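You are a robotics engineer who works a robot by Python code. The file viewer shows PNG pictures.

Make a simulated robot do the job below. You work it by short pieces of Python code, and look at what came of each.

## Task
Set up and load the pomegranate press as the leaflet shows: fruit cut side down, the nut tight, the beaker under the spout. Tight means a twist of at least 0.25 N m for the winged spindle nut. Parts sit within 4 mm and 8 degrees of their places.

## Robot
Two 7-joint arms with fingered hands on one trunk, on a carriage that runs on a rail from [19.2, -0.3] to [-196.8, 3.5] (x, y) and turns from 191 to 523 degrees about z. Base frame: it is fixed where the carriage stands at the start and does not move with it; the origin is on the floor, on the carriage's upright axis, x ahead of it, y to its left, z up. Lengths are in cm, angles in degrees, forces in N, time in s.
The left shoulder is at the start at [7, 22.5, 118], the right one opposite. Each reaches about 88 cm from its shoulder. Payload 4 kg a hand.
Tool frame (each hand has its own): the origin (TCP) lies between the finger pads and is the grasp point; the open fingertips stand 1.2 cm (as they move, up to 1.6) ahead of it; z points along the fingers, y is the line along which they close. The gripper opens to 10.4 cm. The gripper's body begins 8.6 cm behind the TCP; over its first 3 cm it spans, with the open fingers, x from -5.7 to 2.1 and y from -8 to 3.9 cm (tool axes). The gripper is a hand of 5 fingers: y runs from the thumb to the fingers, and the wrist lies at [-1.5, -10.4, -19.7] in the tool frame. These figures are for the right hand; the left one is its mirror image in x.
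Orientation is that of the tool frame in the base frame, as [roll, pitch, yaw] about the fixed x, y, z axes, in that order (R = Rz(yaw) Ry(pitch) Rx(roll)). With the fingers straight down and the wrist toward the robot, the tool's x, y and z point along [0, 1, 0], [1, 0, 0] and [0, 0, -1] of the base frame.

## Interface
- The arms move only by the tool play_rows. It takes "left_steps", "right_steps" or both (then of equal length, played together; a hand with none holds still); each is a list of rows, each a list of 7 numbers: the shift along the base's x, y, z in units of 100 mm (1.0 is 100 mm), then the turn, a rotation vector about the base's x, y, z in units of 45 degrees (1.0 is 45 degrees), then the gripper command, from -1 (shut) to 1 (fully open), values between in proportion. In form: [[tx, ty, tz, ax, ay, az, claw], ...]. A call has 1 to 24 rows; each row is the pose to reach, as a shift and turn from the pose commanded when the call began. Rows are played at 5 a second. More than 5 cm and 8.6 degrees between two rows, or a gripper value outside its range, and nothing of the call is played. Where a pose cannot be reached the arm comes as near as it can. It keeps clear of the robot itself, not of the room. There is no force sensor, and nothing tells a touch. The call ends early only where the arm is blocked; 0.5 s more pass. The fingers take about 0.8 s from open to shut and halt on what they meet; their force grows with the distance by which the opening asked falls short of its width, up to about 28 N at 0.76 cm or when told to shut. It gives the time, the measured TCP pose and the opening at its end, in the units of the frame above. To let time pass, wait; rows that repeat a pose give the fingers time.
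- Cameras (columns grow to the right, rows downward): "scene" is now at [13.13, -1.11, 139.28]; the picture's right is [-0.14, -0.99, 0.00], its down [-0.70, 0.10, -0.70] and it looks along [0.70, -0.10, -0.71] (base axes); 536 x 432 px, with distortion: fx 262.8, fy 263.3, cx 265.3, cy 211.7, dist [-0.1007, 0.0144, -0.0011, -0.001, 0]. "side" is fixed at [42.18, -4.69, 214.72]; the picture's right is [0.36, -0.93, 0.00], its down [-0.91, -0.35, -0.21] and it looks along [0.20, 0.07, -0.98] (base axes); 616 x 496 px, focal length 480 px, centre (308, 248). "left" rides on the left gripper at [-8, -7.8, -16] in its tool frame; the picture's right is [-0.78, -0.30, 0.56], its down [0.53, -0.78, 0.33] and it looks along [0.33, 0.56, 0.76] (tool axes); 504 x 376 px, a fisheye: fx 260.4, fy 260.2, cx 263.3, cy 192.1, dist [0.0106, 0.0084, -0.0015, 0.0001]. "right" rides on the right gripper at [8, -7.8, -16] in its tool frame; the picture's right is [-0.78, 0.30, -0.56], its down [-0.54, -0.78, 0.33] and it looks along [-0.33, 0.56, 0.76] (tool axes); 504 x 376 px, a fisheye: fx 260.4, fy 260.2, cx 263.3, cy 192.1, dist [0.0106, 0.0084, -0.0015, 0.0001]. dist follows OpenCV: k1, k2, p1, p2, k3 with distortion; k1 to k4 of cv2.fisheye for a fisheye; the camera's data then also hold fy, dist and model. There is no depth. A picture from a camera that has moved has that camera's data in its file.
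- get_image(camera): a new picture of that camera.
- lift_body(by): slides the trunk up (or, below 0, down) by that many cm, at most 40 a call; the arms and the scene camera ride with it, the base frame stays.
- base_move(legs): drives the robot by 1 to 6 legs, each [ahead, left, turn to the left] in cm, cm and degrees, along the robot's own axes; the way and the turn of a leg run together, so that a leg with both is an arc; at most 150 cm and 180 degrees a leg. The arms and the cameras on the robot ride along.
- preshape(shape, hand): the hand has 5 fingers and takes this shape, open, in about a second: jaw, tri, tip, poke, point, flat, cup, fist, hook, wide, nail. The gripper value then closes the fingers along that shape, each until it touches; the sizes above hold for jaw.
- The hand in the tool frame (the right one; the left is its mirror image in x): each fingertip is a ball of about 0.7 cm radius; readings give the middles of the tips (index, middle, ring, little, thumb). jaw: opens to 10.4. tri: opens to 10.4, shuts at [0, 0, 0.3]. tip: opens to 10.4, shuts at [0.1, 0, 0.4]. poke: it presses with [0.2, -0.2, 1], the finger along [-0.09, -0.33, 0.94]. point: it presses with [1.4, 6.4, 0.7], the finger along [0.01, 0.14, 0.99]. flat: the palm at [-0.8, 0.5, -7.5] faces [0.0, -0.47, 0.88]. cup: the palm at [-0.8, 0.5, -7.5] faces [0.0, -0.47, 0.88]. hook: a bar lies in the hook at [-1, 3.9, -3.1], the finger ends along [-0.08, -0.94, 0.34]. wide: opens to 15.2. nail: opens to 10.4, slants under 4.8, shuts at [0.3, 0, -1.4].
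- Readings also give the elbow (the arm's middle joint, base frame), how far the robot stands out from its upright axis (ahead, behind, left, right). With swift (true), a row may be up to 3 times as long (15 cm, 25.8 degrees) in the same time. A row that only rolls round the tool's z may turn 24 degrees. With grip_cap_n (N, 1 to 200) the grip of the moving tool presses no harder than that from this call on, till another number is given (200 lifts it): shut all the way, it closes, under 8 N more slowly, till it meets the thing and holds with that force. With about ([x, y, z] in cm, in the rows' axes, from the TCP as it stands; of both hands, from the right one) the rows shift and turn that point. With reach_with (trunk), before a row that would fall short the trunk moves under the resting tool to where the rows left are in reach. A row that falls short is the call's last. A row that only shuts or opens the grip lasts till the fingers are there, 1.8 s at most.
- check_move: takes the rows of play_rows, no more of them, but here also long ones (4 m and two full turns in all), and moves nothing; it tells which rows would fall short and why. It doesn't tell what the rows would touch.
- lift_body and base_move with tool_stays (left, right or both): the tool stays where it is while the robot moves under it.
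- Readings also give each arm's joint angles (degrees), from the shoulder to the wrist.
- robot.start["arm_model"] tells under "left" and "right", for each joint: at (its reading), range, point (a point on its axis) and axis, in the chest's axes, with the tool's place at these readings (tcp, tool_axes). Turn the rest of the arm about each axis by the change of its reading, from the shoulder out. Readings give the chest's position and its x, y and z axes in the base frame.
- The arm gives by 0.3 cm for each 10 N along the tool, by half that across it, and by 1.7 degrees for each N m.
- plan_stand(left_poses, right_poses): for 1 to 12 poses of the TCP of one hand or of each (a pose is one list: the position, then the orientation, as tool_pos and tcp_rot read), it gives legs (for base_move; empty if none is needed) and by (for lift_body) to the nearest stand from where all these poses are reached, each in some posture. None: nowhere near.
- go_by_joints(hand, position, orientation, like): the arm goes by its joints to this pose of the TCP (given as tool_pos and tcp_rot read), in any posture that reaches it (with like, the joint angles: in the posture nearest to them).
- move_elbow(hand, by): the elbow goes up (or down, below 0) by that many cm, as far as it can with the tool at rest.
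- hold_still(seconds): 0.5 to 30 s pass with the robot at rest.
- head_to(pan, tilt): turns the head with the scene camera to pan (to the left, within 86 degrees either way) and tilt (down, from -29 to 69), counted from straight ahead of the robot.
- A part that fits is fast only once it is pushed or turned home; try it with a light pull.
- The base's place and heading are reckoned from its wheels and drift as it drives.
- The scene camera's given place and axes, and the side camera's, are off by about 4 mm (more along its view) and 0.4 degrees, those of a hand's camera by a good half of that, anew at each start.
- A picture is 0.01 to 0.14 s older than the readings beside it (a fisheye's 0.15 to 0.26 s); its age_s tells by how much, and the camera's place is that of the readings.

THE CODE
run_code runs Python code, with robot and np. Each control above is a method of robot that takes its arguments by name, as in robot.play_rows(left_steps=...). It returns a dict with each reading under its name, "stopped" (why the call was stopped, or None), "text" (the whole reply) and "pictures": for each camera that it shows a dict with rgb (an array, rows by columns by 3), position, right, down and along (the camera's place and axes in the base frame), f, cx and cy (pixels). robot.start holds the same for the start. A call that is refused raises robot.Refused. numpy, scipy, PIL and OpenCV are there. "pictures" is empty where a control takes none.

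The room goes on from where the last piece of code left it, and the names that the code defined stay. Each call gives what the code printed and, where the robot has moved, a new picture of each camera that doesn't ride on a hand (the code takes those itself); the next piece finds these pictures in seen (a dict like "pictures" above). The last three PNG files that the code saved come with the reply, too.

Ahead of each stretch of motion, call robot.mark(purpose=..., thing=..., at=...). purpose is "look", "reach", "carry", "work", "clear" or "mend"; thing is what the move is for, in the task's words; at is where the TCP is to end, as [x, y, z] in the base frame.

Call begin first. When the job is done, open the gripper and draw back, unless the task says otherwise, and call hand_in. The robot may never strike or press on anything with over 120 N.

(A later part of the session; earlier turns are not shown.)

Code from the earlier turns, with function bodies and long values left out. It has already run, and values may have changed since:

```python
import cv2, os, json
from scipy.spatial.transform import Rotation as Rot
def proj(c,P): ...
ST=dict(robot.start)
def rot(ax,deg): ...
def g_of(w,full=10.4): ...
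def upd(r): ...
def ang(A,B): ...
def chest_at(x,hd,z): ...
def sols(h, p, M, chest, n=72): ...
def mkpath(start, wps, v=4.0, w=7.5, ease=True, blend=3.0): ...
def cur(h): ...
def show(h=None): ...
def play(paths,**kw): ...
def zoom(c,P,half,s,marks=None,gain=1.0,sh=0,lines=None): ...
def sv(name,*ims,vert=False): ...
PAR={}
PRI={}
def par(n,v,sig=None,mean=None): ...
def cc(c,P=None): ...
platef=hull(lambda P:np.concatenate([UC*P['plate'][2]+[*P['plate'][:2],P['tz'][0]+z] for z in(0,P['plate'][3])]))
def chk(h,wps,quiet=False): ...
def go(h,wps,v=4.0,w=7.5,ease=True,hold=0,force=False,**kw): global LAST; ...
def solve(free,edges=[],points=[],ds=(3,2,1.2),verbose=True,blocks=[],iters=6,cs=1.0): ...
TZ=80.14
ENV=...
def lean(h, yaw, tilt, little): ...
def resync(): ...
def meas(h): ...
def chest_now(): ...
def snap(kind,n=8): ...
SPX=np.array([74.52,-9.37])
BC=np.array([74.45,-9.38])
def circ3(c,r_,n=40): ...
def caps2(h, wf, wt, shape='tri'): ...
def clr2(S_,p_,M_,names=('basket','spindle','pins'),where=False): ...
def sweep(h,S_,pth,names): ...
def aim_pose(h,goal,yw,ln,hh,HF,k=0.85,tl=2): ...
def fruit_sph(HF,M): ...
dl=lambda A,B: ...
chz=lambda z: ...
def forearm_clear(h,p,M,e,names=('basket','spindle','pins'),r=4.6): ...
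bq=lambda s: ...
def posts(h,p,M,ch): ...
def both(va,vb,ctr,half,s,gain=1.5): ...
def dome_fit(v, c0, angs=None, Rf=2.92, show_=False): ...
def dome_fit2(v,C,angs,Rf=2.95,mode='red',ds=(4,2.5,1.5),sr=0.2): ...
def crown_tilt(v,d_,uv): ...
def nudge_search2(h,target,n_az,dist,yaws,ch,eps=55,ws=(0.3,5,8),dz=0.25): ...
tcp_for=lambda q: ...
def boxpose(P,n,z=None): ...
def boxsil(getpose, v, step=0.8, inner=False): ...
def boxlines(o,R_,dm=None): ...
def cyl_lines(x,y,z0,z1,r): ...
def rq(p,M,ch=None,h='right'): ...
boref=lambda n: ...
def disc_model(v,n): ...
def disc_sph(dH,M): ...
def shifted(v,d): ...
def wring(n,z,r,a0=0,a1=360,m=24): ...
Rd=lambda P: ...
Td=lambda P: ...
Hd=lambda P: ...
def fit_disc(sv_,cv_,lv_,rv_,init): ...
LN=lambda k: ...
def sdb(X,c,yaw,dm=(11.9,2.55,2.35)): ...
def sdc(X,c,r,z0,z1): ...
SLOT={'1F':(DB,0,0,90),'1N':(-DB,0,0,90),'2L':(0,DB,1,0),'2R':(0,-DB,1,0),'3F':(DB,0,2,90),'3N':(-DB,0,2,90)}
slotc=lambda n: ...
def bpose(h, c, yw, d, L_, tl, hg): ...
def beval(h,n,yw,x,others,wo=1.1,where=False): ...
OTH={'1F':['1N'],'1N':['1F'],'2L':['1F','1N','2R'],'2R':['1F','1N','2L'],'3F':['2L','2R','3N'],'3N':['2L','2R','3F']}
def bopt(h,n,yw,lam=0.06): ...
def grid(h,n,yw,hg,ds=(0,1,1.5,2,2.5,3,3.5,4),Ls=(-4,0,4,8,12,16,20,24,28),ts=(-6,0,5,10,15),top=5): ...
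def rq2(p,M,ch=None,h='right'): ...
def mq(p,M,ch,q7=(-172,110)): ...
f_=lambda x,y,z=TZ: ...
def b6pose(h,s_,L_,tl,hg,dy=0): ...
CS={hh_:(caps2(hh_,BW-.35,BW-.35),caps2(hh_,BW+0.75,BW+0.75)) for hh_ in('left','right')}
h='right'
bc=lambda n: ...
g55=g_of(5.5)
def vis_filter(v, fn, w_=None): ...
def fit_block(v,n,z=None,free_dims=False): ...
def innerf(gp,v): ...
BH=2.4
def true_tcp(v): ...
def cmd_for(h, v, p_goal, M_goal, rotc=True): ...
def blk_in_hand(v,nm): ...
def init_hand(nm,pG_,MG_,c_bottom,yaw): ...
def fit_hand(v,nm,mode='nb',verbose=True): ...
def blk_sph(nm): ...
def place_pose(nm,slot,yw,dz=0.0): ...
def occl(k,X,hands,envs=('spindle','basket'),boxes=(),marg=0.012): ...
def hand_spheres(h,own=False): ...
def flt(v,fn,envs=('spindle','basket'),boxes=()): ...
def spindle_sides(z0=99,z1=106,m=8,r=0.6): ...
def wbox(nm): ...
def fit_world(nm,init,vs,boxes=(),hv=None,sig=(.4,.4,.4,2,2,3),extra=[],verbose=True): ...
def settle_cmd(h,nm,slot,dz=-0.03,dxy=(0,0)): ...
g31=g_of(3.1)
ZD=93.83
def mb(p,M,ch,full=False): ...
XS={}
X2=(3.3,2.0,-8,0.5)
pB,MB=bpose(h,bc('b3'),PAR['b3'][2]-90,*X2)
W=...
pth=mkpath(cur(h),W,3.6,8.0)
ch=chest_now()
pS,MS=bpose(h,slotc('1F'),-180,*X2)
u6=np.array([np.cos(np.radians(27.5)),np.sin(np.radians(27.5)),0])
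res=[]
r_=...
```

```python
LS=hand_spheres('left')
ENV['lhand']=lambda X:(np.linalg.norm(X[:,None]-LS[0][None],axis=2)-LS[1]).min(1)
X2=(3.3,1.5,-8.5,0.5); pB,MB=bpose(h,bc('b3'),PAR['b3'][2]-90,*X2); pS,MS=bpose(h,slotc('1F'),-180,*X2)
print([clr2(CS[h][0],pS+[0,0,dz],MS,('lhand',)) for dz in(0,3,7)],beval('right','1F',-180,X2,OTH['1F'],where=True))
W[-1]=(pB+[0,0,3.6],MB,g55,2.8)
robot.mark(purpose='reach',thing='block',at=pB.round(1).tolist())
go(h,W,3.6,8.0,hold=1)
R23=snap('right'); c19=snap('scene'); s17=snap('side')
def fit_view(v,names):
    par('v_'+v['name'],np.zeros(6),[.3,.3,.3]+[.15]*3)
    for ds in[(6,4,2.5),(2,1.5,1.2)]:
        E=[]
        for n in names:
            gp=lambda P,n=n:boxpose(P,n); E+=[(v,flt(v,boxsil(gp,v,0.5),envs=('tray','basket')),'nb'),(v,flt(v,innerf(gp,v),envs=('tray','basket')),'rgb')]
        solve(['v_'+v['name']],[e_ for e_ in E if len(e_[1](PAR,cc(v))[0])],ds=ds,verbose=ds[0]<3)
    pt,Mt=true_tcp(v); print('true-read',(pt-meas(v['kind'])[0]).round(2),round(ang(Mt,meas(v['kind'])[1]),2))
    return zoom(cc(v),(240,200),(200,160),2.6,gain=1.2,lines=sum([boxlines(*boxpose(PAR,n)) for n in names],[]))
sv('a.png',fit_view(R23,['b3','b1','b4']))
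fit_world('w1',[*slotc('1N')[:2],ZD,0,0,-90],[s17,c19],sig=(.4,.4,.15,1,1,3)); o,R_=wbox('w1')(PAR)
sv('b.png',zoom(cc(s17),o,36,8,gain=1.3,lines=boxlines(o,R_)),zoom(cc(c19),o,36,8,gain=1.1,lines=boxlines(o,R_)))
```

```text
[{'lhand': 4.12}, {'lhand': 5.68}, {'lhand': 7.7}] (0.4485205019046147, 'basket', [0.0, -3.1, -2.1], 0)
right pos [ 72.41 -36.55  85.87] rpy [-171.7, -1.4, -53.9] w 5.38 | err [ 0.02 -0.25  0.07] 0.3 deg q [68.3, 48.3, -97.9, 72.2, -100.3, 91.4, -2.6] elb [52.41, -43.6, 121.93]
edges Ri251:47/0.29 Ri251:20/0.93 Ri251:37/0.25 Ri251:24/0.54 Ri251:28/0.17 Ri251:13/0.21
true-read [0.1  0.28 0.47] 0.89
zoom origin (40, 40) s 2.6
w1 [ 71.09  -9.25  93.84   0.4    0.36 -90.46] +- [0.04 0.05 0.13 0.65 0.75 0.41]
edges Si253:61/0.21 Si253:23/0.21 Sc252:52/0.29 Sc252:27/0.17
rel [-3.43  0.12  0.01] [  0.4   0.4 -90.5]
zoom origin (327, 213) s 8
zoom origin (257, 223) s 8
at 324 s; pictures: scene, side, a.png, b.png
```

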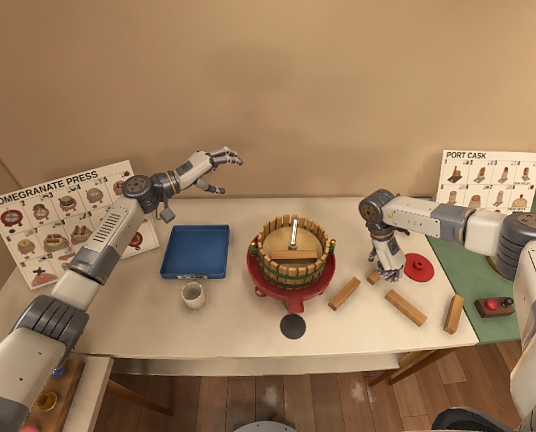

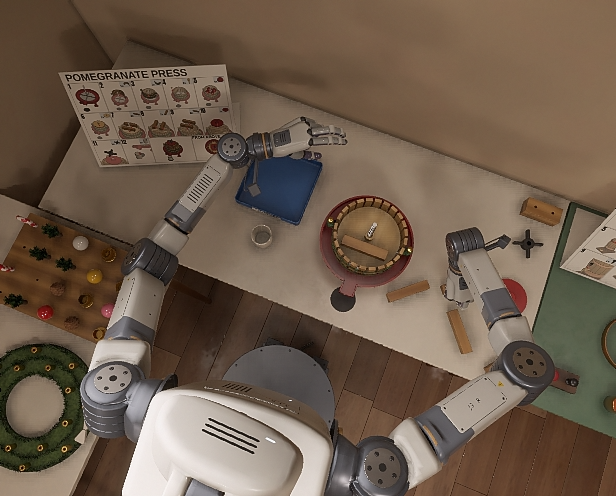

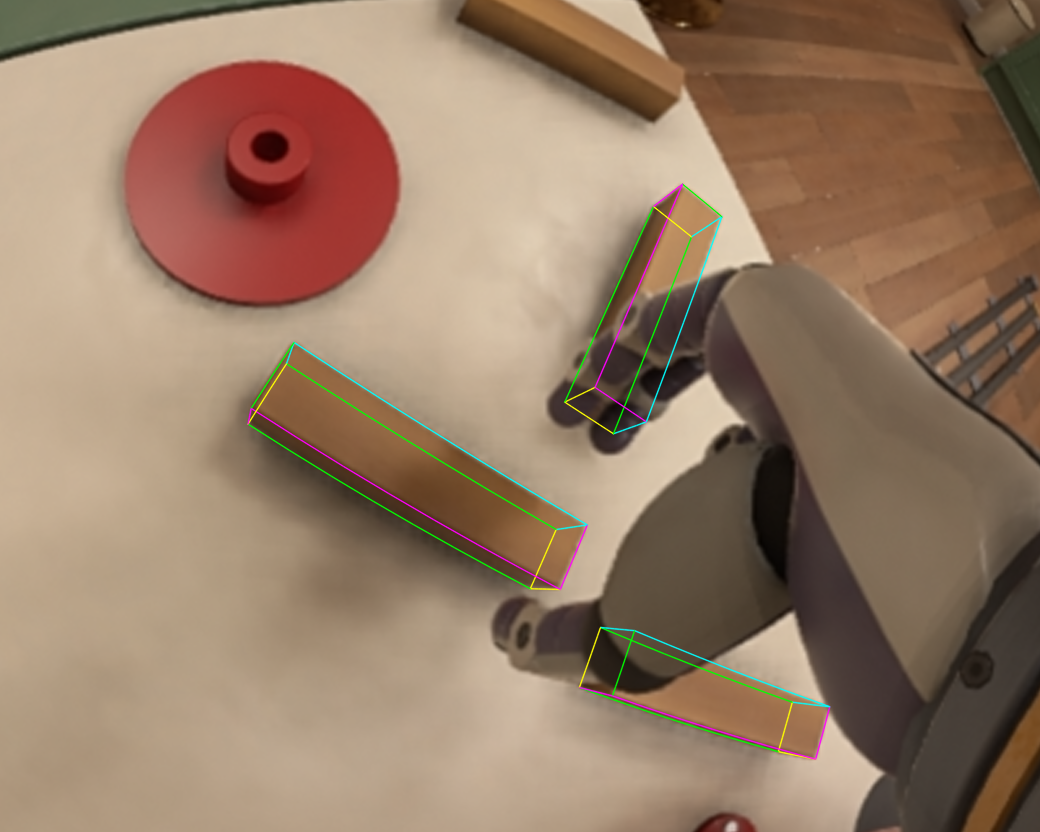

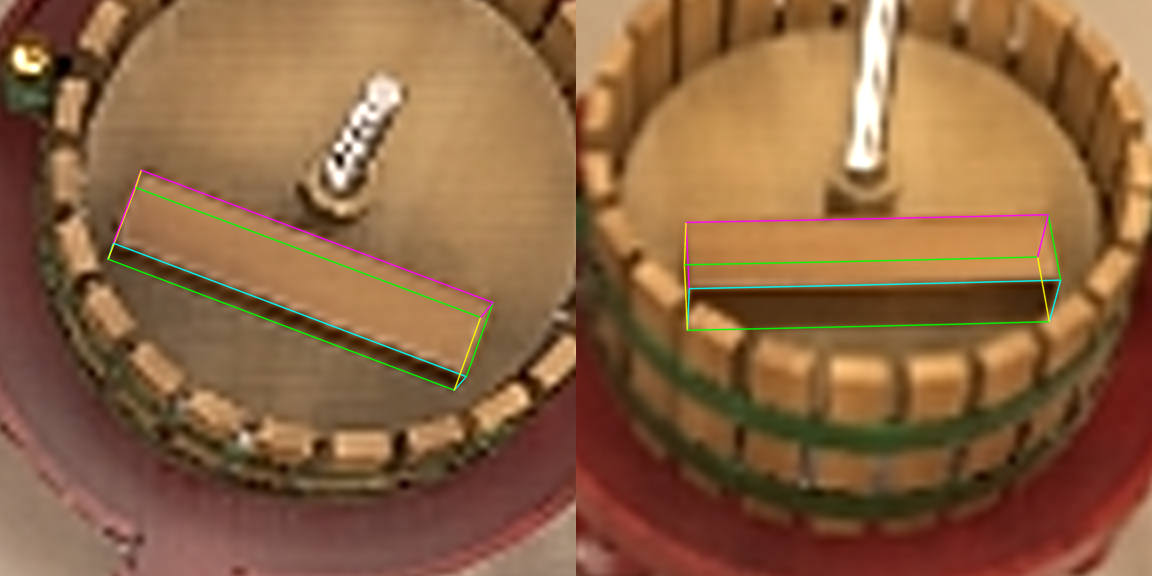

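```python
def fit_view(v,names,extra=[]):
    par('v_'+v['name'],np.zeros(6),[.35,.35,.35]+[.6]*3)
    for ds in[(6,4,2.5),(2.5,2),(1.5,1.2)]:
        E=list(extra)
        for n in names:
            gp=lambda P,n=n:boxpose(P,n); E+=[(v,flt(v,boxsil(gp,v,0.5),envs=('tray','basket')),'nb'),(v,flt(v,innerf(gp,v),envs=('tray','basket')),'rgb')]
        solve(['v_'+v['name']],[e_ for e_ in E if len(e_[1](PAR,cc(v))[0])],ds=ds,verbose=ds[0]<2)
    pt,Mt=true_tcp(v); print('true-read',(pt-meas(v['kind'])[0]).round(2),np.degrees(Rot.from_matrix(Mt@meas(v['kind'])[1].T).as_rotvec()).round(2))
    return zoom(cc(v),(240,180),(200,175),2.6,gain=1.2,lines=sum([boxlines(*boxpose(PAR,n)) for n in names],[]))
R23=snap('right')
sv('a.png',fit_view(R23,['b3','b1','b4','b5'],[(R23,platef,'red')]))
```

```text
edges Ri254:32/0.30 Ri254:47/0.43 Ri254:20/0.68 Ri254:39/0.18 Ri254:25/0.56 Ri254:28/0.31 Ri254:13/0.30 Ri254:53/0.21 Ri254:32/0.20
true-read [0.12 0.31 0.49] [-0.3   0.44  0.94]
zoom origin (40, 5) s 2.6
at 324 s; pictures: a.png
```

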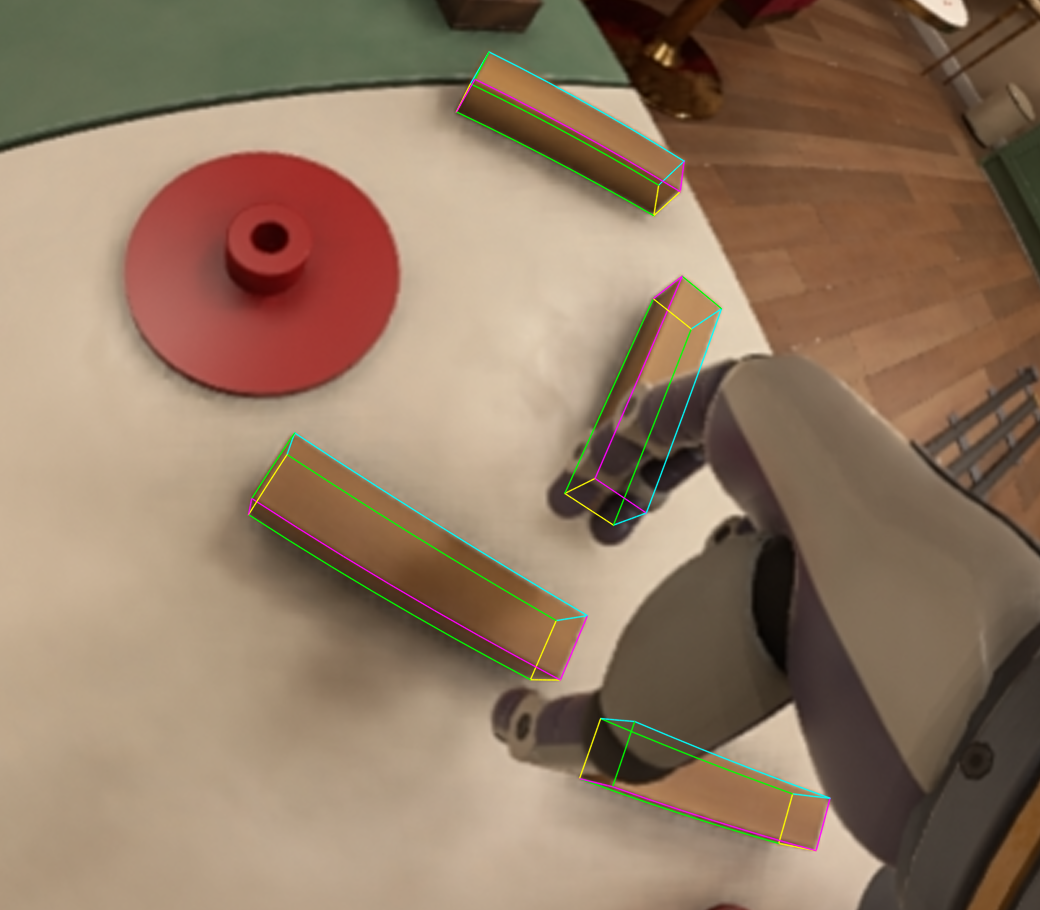

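```python
def local_block(v,n):
    par('v_'+v['name'],np.zeros(6),[.06]*6); nm=n+'a'; par(nm,PAR[n],[.5,.5,3]); gp=lambda P:boxpose(P,nm); par('sc_',[1.0],[0.02])
    for ds in[(6,4,2.5),(2.5,2)]: solve([nm],[(v,flt(v,boxsil(gp,v,0.5),envs=('tray',)),'nb')],ds=ds,verbose=ds[0]<3,cs=3)
    return nm
def pick_block(v,n,yaw_off,X,cap=12,hover_err=None):
    nm=local_block(v,n); pB,MB=bpose(h,bc(nm),PAR[nm][2]+yaw_off,*X); pm,Mm=meas(h); pc,Mc,_=cur(h); e_=(pm-pc)*0.6
    pc=pB-e_; print('shift',(pc-cur(h)[0]).round(2))
    go(h,[(pc+[0,0,1.2],MB,g_of(4.6),2.0),(pc,MB,g_of(3.8),1.2)],hold=0)
    play({h:[(pc,MB,-1)]},grip_cap_n=cap); print(np.array(ST[h+'_fingertips']).round(2)[[0,1,4]])
    v2=snap(h); pm,Mm=meas(h); init_hand('h'+n,pm,Mm,np.array([*PAR[nm][:2],TZ]),PAR[nm][2]); print('expected',PAR['h'+n].round(2))
    PRI['h'+n][1][2]=0.06; PRI['h'+n][1][3:5]=0.5
    return v2,fit_hand(v2,'h'+n)
R24,im=pick_block(R23,'b3',-90,X2); sv('a.png',im)
```

```text
b3a [ 74.4  -39.12 -54.53] +- [0.01 0.02 0.15]
edges Ri254:53/0.25
shift [ 0.03 -0.01 -3.64]
right pos [ 72.31 -36.46  82.19] rpy [-171.7, -1.5, -54.9] w 3.7 | err [-0.11 -0.16  0.04] 0.2 deg q [64.7, 45.1, -98.1, 66.4, -100.7, 87.7, -3.4] elb [52.56, -42.25, 119.6]
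right pos [ 72.34 -36.46  82.2 ] rpy [-171.6, -1.6, -54.9] w 2.26 | err [-0.08 -0.16  0.05] 0.2 deg q [64.7, 45.1, -98.1, 66.4, -100.7, 87.7, -3.4] elb [52.65, -42.39, 119.79]
[[ 0.89  1.78  0.44]
 [-0.86  1.95  0.44]
 [-0.04 -1.77  0.34]]
expected [3.3  0.17 2.15 0.   0.   0.  ]
hb3 [3.31 0.31 2.19 1.31 0.15 0.73] +- [0.02 0.03 0.05 0.37 0.46 0.25]
edges Ri255:32/0.33 Ri255:17/0.32
zoom origin (88, 107) s 4
at 327 s; pictures: scene, side, a.png
```

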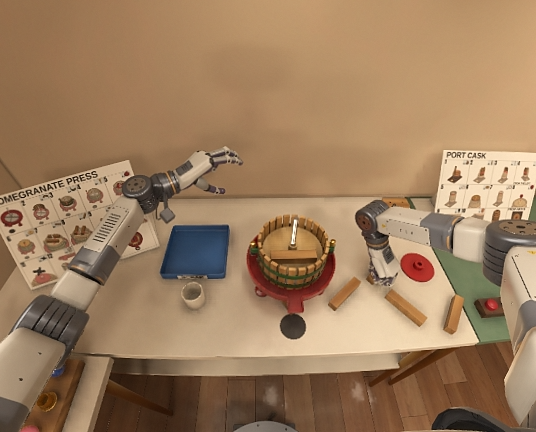

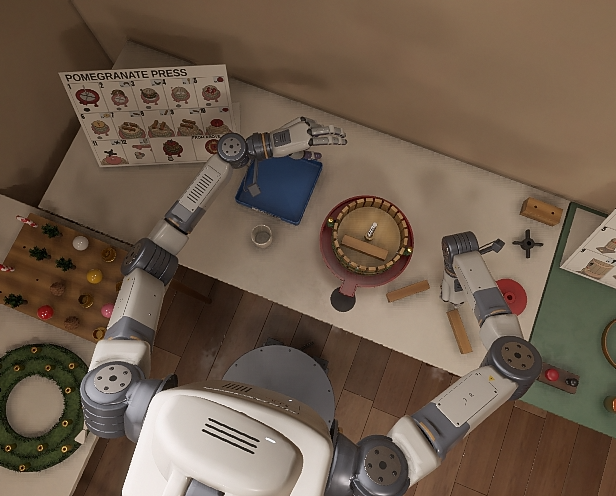

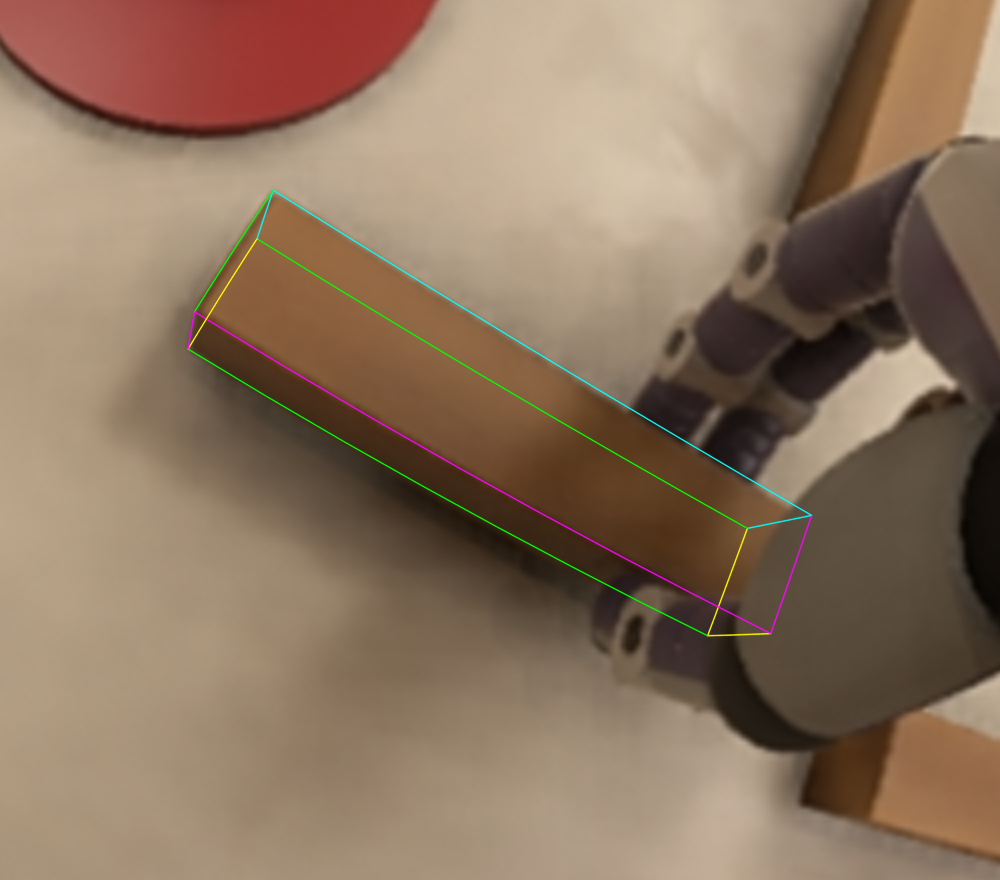

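```python
PAR['hb3'][3:5]=0
pS,MS=place_pose('hb3','1F',-180); off=np.array([-0.05,-0.2,0]); print(pS,ang(MS,lean(h,-180,X2[2],X2[1])))
p0,M0,_=cur(h); BOX={'1N':(np.array([*PAR['w1'][:2],ZD+1.2]),90)}
W=[(p0+[0,0,3],M0,-1,1.8),(np.array([75.0,-33.0,94.5]),lean(h,-152,-8,1.5),-1),(np.array([79.5,-24.0,102.6]),lean(h,-168,-8,1.5),-1),(np.array([81.0,-12.0,102.8]),MS,-1),(pS+off+[0.4,0,6.4],MS,-1,2.6),(pS+off+[0,0,3.4],MS,-1,1.6)]
pth=mkpath(cur(h),W,3.4,7.5); print(sweep(h,CS[h][0],pth,['basket','tray','spindle','pins','hub','lhand']),sweep(h,blk_sph('hb3'),pth,['basket','tray','spindle','pins','hub']),[mb(x[0],x[1],ch) for x in pth])
robot.mark(purpose='carry',thing='block',at=pS.round(1).tolist())
go(h,W,3.4,7.5,hold=1)
def look_hover(hn,wn,boxes=()):
    v=snap(h); c_=snap('scene'); s_=snap('side'); print(v['tips'].round(2)[[0,1,4]])
    PRI[hn]=(PAR[hn].copy(),np.array([.15,.1,.15,2,2,2])); fit_hand(v,hn); o,R_=blk_in_hand(v,hn)(PAR)
    fit_world(wn,[*o,*Rot.from_matrix(R_).as_euler('xyz',degrees=True)],[v,s_,c_],boxes=boxes); o,R_=wbox(wn)(PAR); print('true-read',(true_tcp(v)[0]-meas(h)[0]).round(2))
    sv('a.png',zoom(cc(v),(215,230),(135,120),4,gain=1.3,lines=boxlines(o,R_)+[circ3([*SPX,90.24],12.6),circ3([*SPX,106.33],0.6),circ3([*SPX,95.8],1.2),circ3([*BC,98.06],8.52)]))
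    sv('b.png',zoom(cc(s_),o,36,8,gain=1.3,lines=boxlines(o,R_)),zoom(cc(c_),o,36,8,gain=1.1,lines=boxlines(o,R_)))
    return v
R25=look_hover('hb3','w3',list(BOX.values()))
```

```text
[78.13 -6.   95.95] 0.8345915627516077
{'basket': 1.83, 'tray': 9.28, 'spindle': -0.63, 'pins': 5.04, 'hub': 2.83, 'lhand': 6.02} {'basket': 0.8, 'tray': 7.4, 'spindle': 1.63, 'pins': 4.3, 'hub': 1.96} [31, 29, 26, 24, 24, 23, 20, 18, 19, 18, 17, 17, 19, 20, 21, 22, 23, 23]
right pos [78.14 -6.34 99.22] rpy [-171.6, -1.6, -90.9] w 2.14 | err [ 0.06 -0.14 -0.13] 0.2 deg q [80.4, 12.9, -92.4, 49.7, -75.4, 102.2, 44.9] elb [60.96, -24.33, 125.71]
[[ 0.77  1.71  0.39]
 [-0.95  1.65  0.24]
 [ 0.14 -1.89  0.3 ]]
hb3 [3.34 0.21 2.59 5.65 3.7  1.39] +- [0.04 0.04 0.09 0.54 1.38 0.48]
edges Ri256:27/0.32 Ri256:14/0.13
zoom origin (86, 110) s 4
w3 [ 78.28  -9.58  96.95   5.26   6.76 -90.07] +- [0.03 0.03 0.09 0.41 0.7  0.28]
edges Ri256:41/0.24 Ri256:14/0.25 Ri256:15/0.34 Ri256:25/0.08 Si258:11/0.18 Si258:6/0.37 Sc257:28/0.19 Sc257:11/0.32
rel [ 3.76 -0.21  3.12] [  5.3   6.8 -90.1]
true-read [0.05 0.07 0.31]
zoom origin (80, 110) s 4
zoom origin (339, 185) s 8
zoom origin (256, 196) s 8
at 331 s; pictures: scene, side, a.png, b.png
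```

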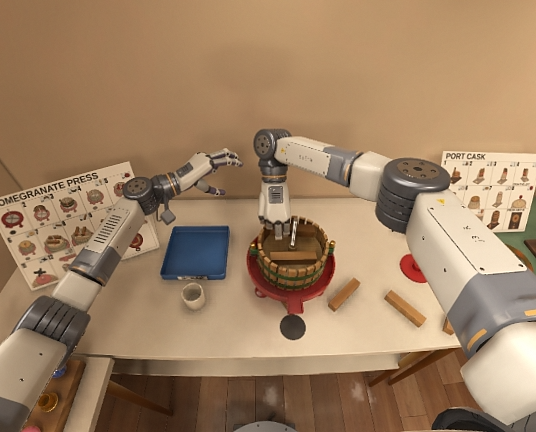

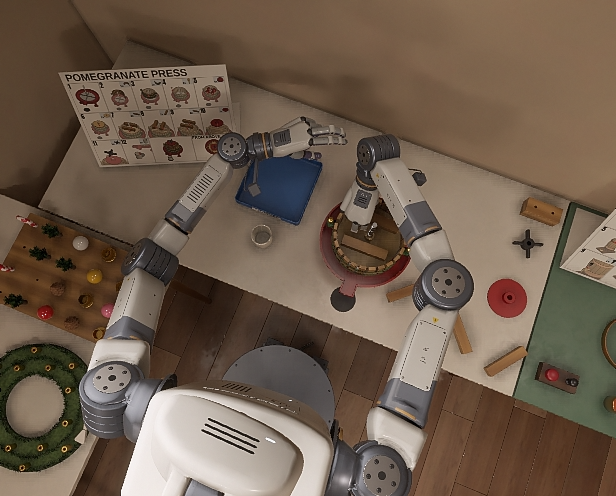

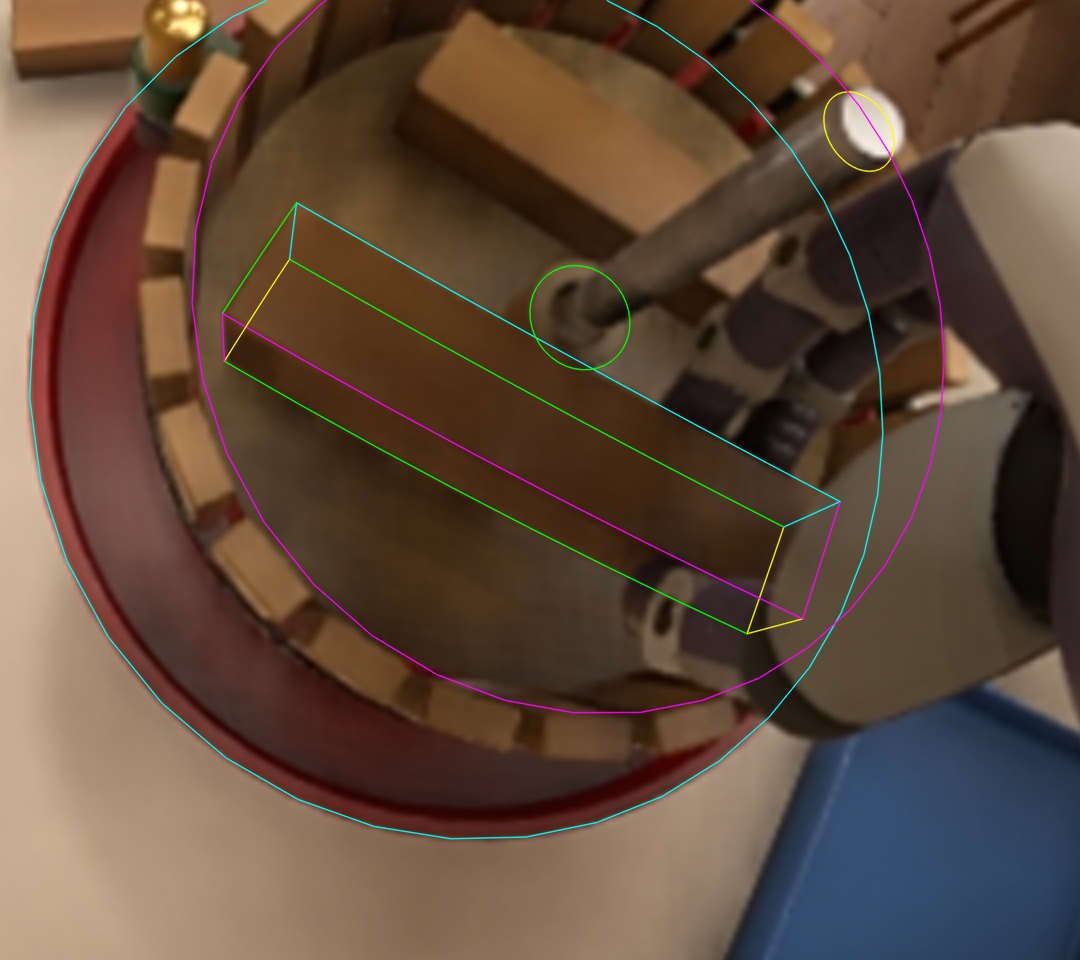

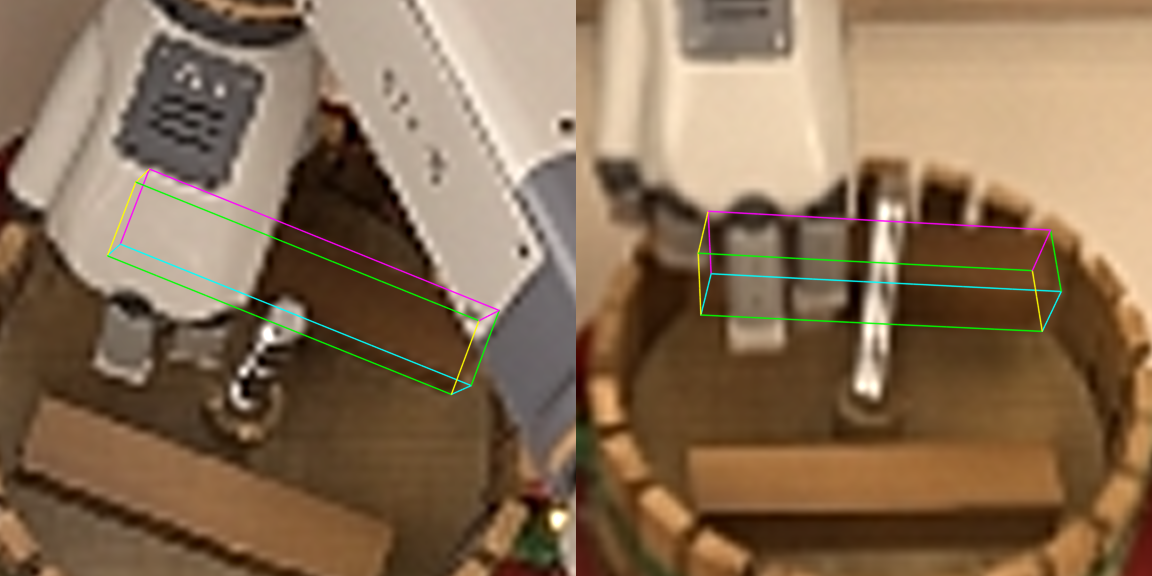

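```python
s18=snap('side')
sv('a.png',*[zoom(cc(v),[*SPX+[-6,0],92],(45,45),6,gain=1.3,lines=[circ3([*SPX,90.24],12.6),circ3([*SPX,106.33],0.6)]) for v in(s17,s18)])
def shift_est(va,vb,P,hf):
    u=proj(cc(va),P)[0].round().astype(int); f_=lambda v:cv2.cvtColor(v['rgb'],cv2.COLOR_RGB2GRAY)[u[1]-hf:u[1]+hf,u[0]-hf:u[0]+hf].astype(np.float32)
    A_=np.eye(2,3,dtype=np.float32); cv2.findTransformECC(f_(va),f_(vb),A_,cv2.MOTION_TRANSLATION); return A_[:,2].round(2)
print(shift_est(s17,s18,[60.5,-9.2,89],12),shift_est(s17,s18,[71,-5,96],9))
o,R_=wbox('w3')(PAR); pm,Mm=meas(h); pt,Mt=true_tcp(R25); tm=pt+Mt@np.array([0,-0.1,0.33]); print('tips mid in block',R_.T@(tm-o),[ (R_.T@(pt+Mt@t_-o)).round(2) for t_ in R25['tips'][[0,1,4]]])
```

```text
zoom origin (315, 214) s 6
zoom origin (315, 214) s 6
[-0.08 -0.01] [0.06 0.59]
tips mid in block [-3.54  0.23  1.84] [array([-2.75, -1.58,  1.8 ]), array([-4.48, -1.53,  1.7 ]), array([-3.41,  2.01,  1.99])]
at 331 s; pictures: a.png
```

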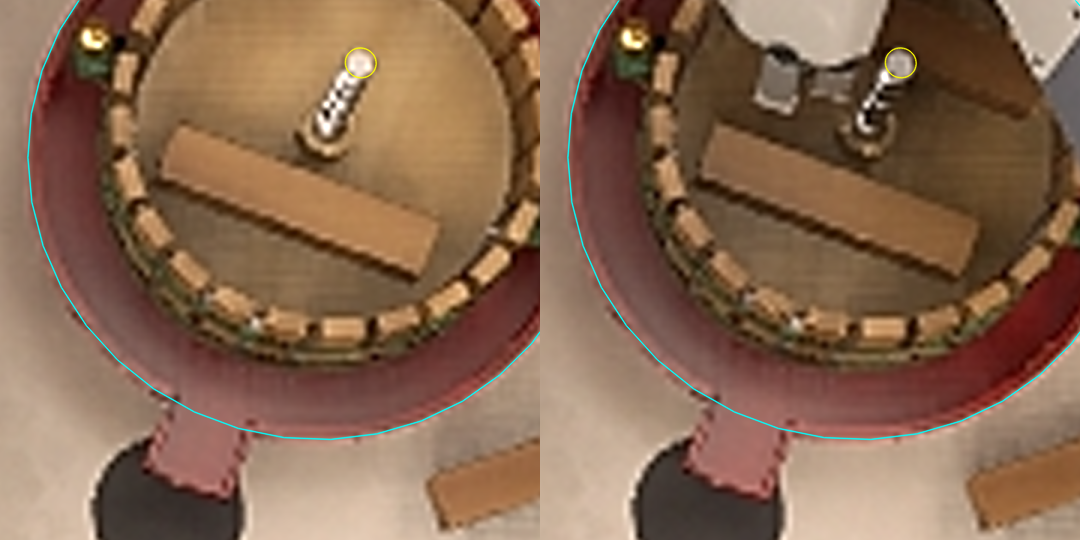

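```python
def pivot_cmd(wn,slot,v,dz=0.0):
    o,R_=wbox(wn)(PAR); pt,Mt=true_tcp(v); tb=R_.T@(pt+Mt@np.array([0,-0.1,0.33])-o); tb[1]=0
    Rg=min([rot('z',SLOT[slot][3]+a_) for a_ in(0,180)],key=lambda m_:ang(m_,R_)); og=np.array([*slotc(slot)[:2],ZD+BH*SLOT[slot][2]+dz])
    d_=og+Rg@tb-(o+R_@tb); tb2=np.array([tb[0],0,1.0]); d2=og+Rg@tb2-(o+R_@tb2); d_+=Rg[:,1]*(Rg[:,1]@(d2-d_))
    yawerr=np.degrees(np.arctan2(*(Rg.T@R_[:,0])[1::-1])); return d_,yawerr
d_,ye=pivot_cmd('w3','1F',R25); print(d_,ye); p0,M0,_=cur(h)
pth=[(meas(h)[0]+d_*[1,1,t],meas(h)[1]) for t in(0,.3,.6,1)]; cl=sweep(h,CS[h][1],pth,['basket','spindle','hub']); print(cl); assert min(cl.values())>0.2
go(h,[(p0+[d_[0],d_[1],-0.8],M0,-1,0.8),(p0+[d_[0],d_[1],-2.1],M0,-1,0.8)],hold=1)
R26=look_hover('hb3','w3',list(BOX.values())); print(pivot_cmd('w3','1F',R26))
```

```text
[-0.11  0.45 -3.52] -0.06666003291888713
{'basket': 0.33, 'spindle': 0.99, 'hub': 0.83}
right pos [77.87 -5.95 97.12] rpy [-171.6, -1.6, -90.9] w 2.14 | err [-0.1  -0.2  -0.13] 0.2 deg q [78.7, 11.6, -93.0, 47.8, -76.2, 100.7, 43.8] elb [61.0, -23.74, 124.47]
[[ 0.77  1.71  0.39]
 [-0.95  1.65  0.24]
 [ 0.14 -1.89  0.3 ]]
hb3 [3.21 0.21 2.68 4.35 5.57 0.32] +- [0.03 0.05 0.09 0.57 1.22 0.44]
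edges Ri260:25/0.22 Ri260:17/0.09
zoom origin (87, 110) s 4
w3 [ 78.12  -9.07  94.98   4.57   6.74 -90.53] +- [0.03 0.03 0.09 0.4  0.75 0.29]
edges Ri260:44/0.30 Ri260:17/0.16 Ri260:16/0.26 Ri260:26/0.13 Si262:8/0.36 Si262:5/0.29 Sc261:28/0.17 Sc261:13/0.19
rel [3.6  0.3  1.15] [  4.6   6.7 -90.5]
true-read [0.11 0.15 0.48]
zoom origin (80, 110) s 4
zoom origin (336, 186) s 8
zoom origin (253, 201) s 8
(array([ 0.01, -0.06, -1.54]), np.float64(-0.5302962815227991))
at 332 s; pictures: scene, side, a.png, b.png
```

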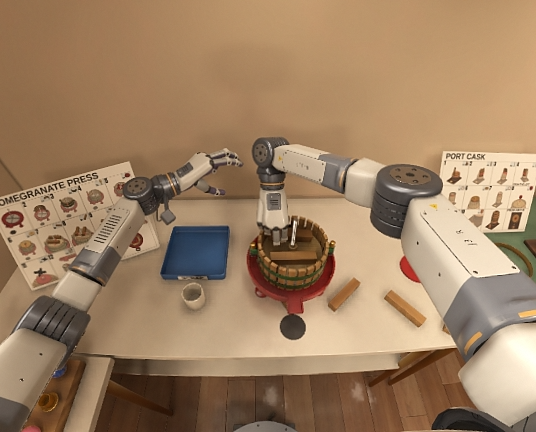

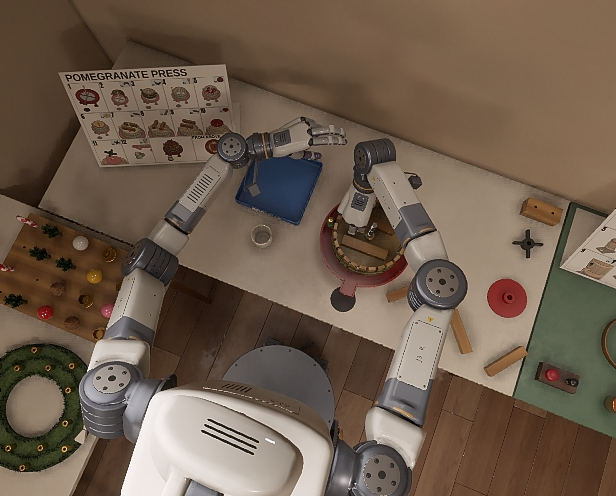

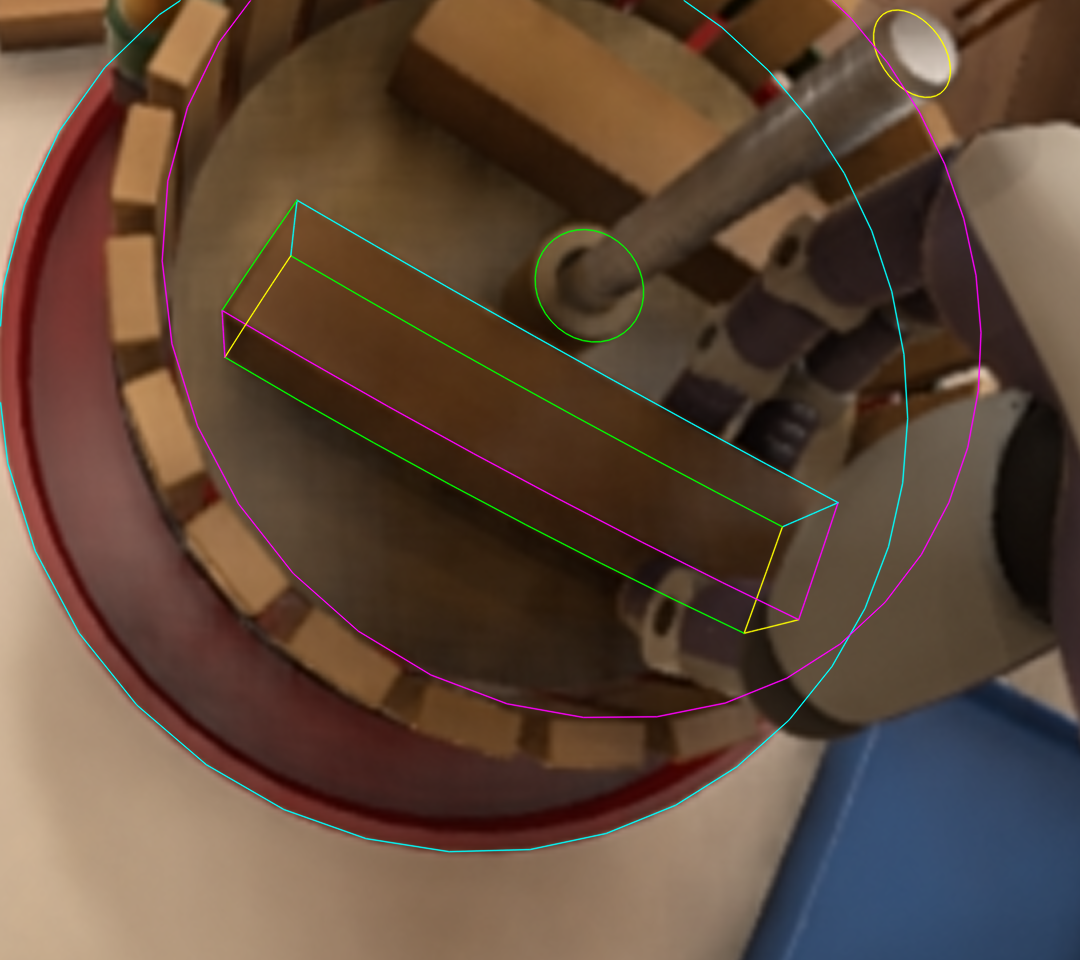

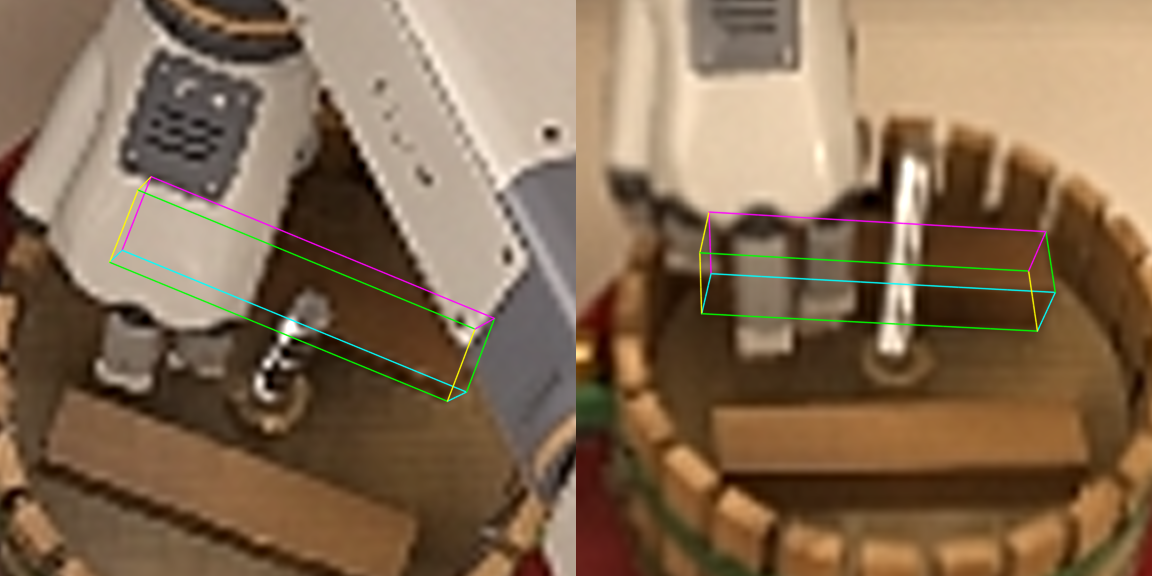

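```python
p0,M0,_=cur(h); p1=p0+[0.0,-0.1,-1.4]
go(h,[(p1,M0,-1,0.4)],hold=1)
PAR['hb3'][4]=1; PAR['hb3'][2]=2.3
R27=look_hover('hb3','w3',list(BOX.values())); print(pivot_cmd('w3','1F',R27))
```

```text
right pos [77.91 -5.91 95.91] rpy [-171.6, -1.7, -90.9] w 2.09 | err [-0.06 -0.06  0.06] 0.2 deg q [77.7, 10.7, -93.4, 45.9, -76.7, 99.9, 42.7] elb [60.8, -23.02, 124.21]
[[ 0.92  1.66  0.38]
 [-0.77  1.7   0.42]
 [ 0.14 -1.89  0.3 ]]
hb3 [ 3.44  0.22  2.26  4.7   2.03 -0.29] +- [0.03 0.04 0.09 0.49 1.06 0.4 ]
edges Ri263:26/0.20 Ri263:18/0.13
zoom origin (87, 109) s 4
w3 [ 78.15  -9.34  94.07   4.77   1.15 -90.58] +- [0.03 0.03 0.09 0.39 0.69 0.29]
edges Ri263:46/0.20 Ri263:17/0.20 Ri263:2/0.70 Ri263:25/0.07 Si265:5/0.32 Si265:3/0.06 Sc264:28/0.18 Sc264:13/0.10
rel [3.63 0.03 0.24] [  4.8   1.2 -90.6]
true-read [0.16 0.08 0.35]
zoom origin (80, 110) s 4
zoom origin (337, 188) s 8
zoom origin (254, 203) s 8
(array([-0.03,  0.01, -0.31]), np.float64(-0.5808705364715606))
at 334 s; pictures: scene, side, a.png, b.png
```

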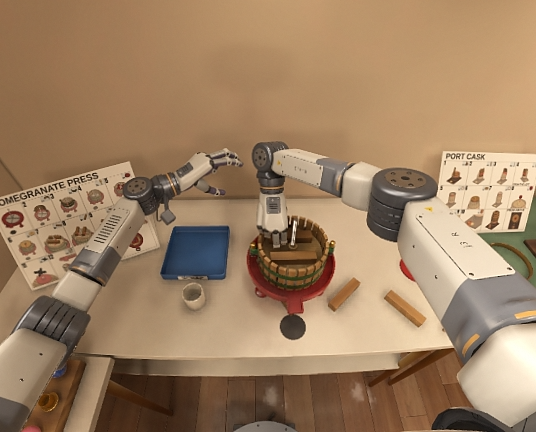

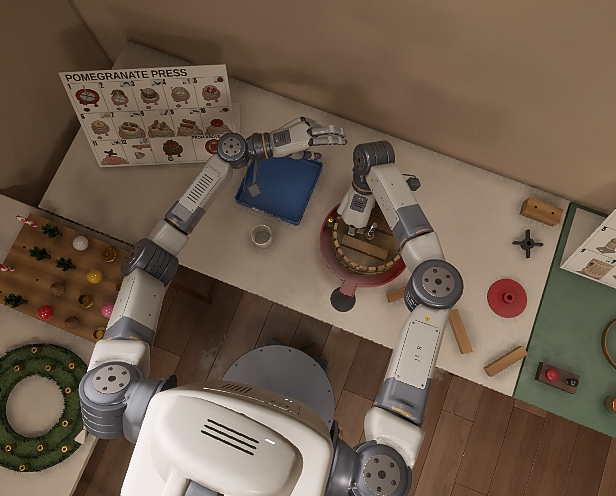

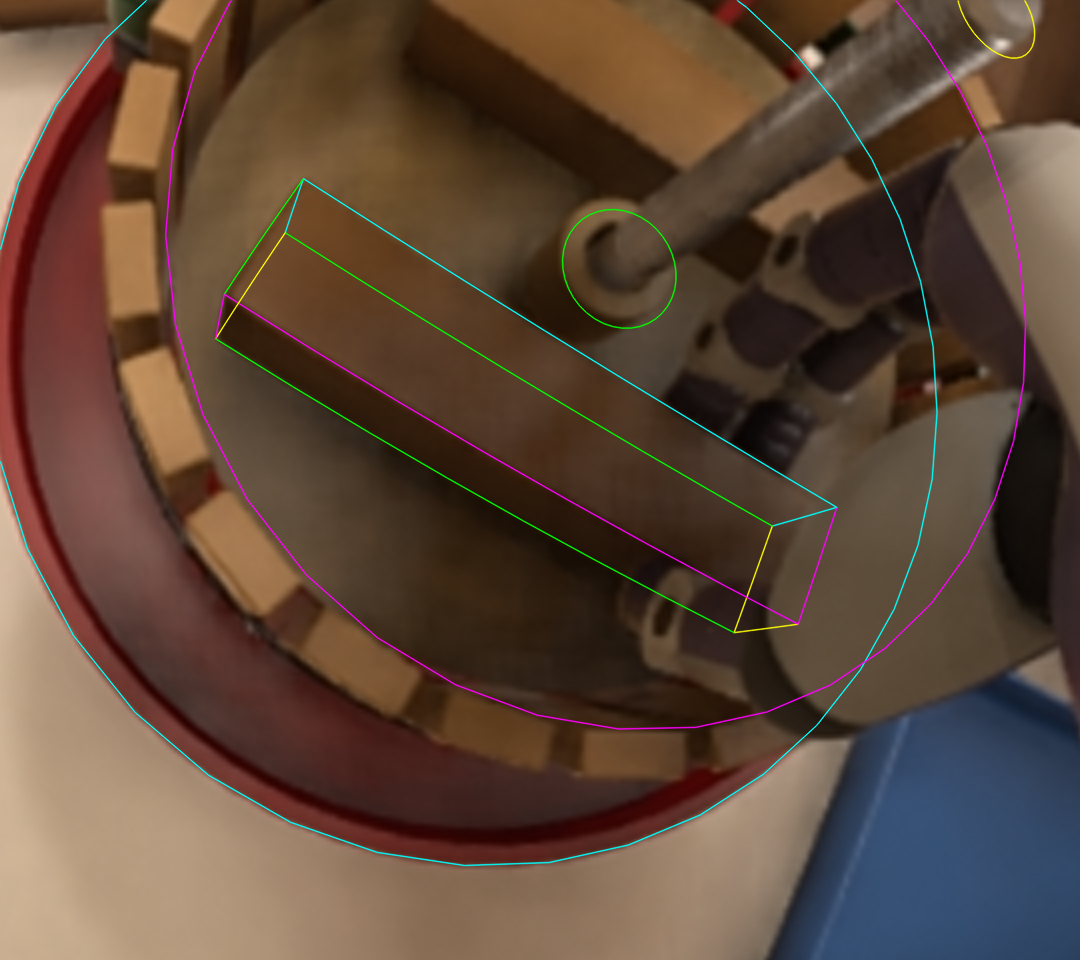

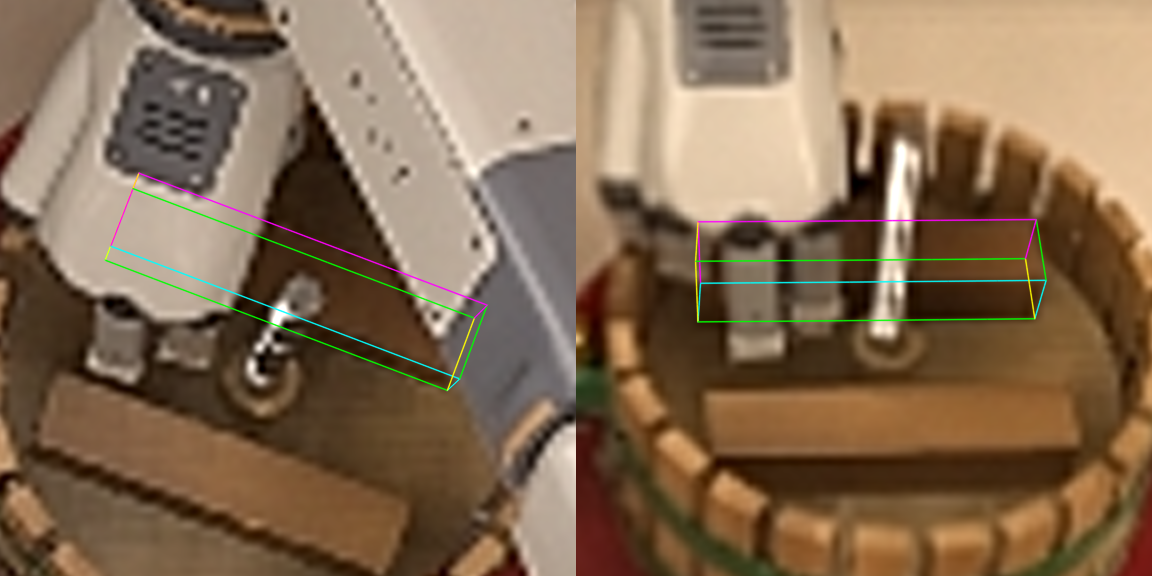

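```python
p2=p1+[-0.03,0,-0.1]
play({h:[(p2,M0,-1),(p2,M0,g31),(p2,M0,g31)]})
X3=(2.0,11,5,0.35); print(beval('right','2L',-270,X3,OTH['2L'],where=True))
pB,MB=bpose(h,bc('b4'),PAR['b4'][2]-90,*X3); pS,MS=bpose(h,slotc('2L'),-270,*X3)
W=[(p2+[0,0,2.0],M0,g31,1.2),(p2+[0.1,0.1,5.2],M0,g31,2.2),(np.array([82.3,-6.5,102.5]),M0,g31),(np.array([82.5,-16.0,102.8]),lean(h,-188,-6,3),g_of(4)),(np.array([76.0,-29.0,100.0]),lean(h,-210,-2,6),g55),(pB+[1.5,1,9.5],lean(h,-230,4,10),g55),(pB+[0,0,3.6],MB,g55,2.8)]
def gated(h,W,v=3.6,w=7.8,extra=None,names=('basket','tray','spindle','pins','hub','lhand'),lim=0.3,wgt=None):
    pth=mkpath(cur(h),W,v,w); fine=[]
    for a_,b_ in zip([cur(h)]+pth[:-1],pth): fine+=[((a_[0]+b_[0])/2,b_[1],b_[2]),b_]
    worst={}
    for p_,M_,g_ in fine:
        w_=round(max((g_+1)*5.2+0.18,2.2 if wgt is None else wgt),1); key=(h,w_,ST[h+'_shape'])
        if key not in CAPC: CAPC[key]=caps2(h,w_,w_,ST[h+'_shape'])
        for tag_,S_ in[('',CAPC[key])]+([('load-',extra)] if extra is not None else []):
            for n,d_ in clr2(S_,p_,M_,names).items(): worst[tag_+n]=min(worst.get(tag_+n,9),d_)
    print(len(pth),'rows',{k_:v_ for k_,v_ in worst.items() if v_<3}); assert min(worst.values())>lim,'too close'; assert chk(h,W,True),'out of reach'
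    return pth
CAPC={}
pth=gated(h,W); print([mb(x[0],x[1],ch) for x in pth])
```

```text
right pos [77.84 -5.82 95.9 ] rpy [-171.6, -1.7, -90.9] w 3.14 | err [-0.1   0.03  0.15] 0.2 deg q [77.5, 10.7, -93.4, 45.9, -76.8, 99.7, 42.6] elb [60.82, -23.15, 123.59]
(0.651556792566701, 'basket', [-1.0, 3.1, -0.5], 0)
20 rows {'basket': 0.48, 'spindle': 1.04, 'pins': 2.99, 'hub': 0.92}
[23, 23, 23, 21, 15, 13, 14, 14, 15, 18, 17, 20, 21, 21, 23, 26, 25, 26, 27, 28]
at 335 s; pictures: scene, side
```

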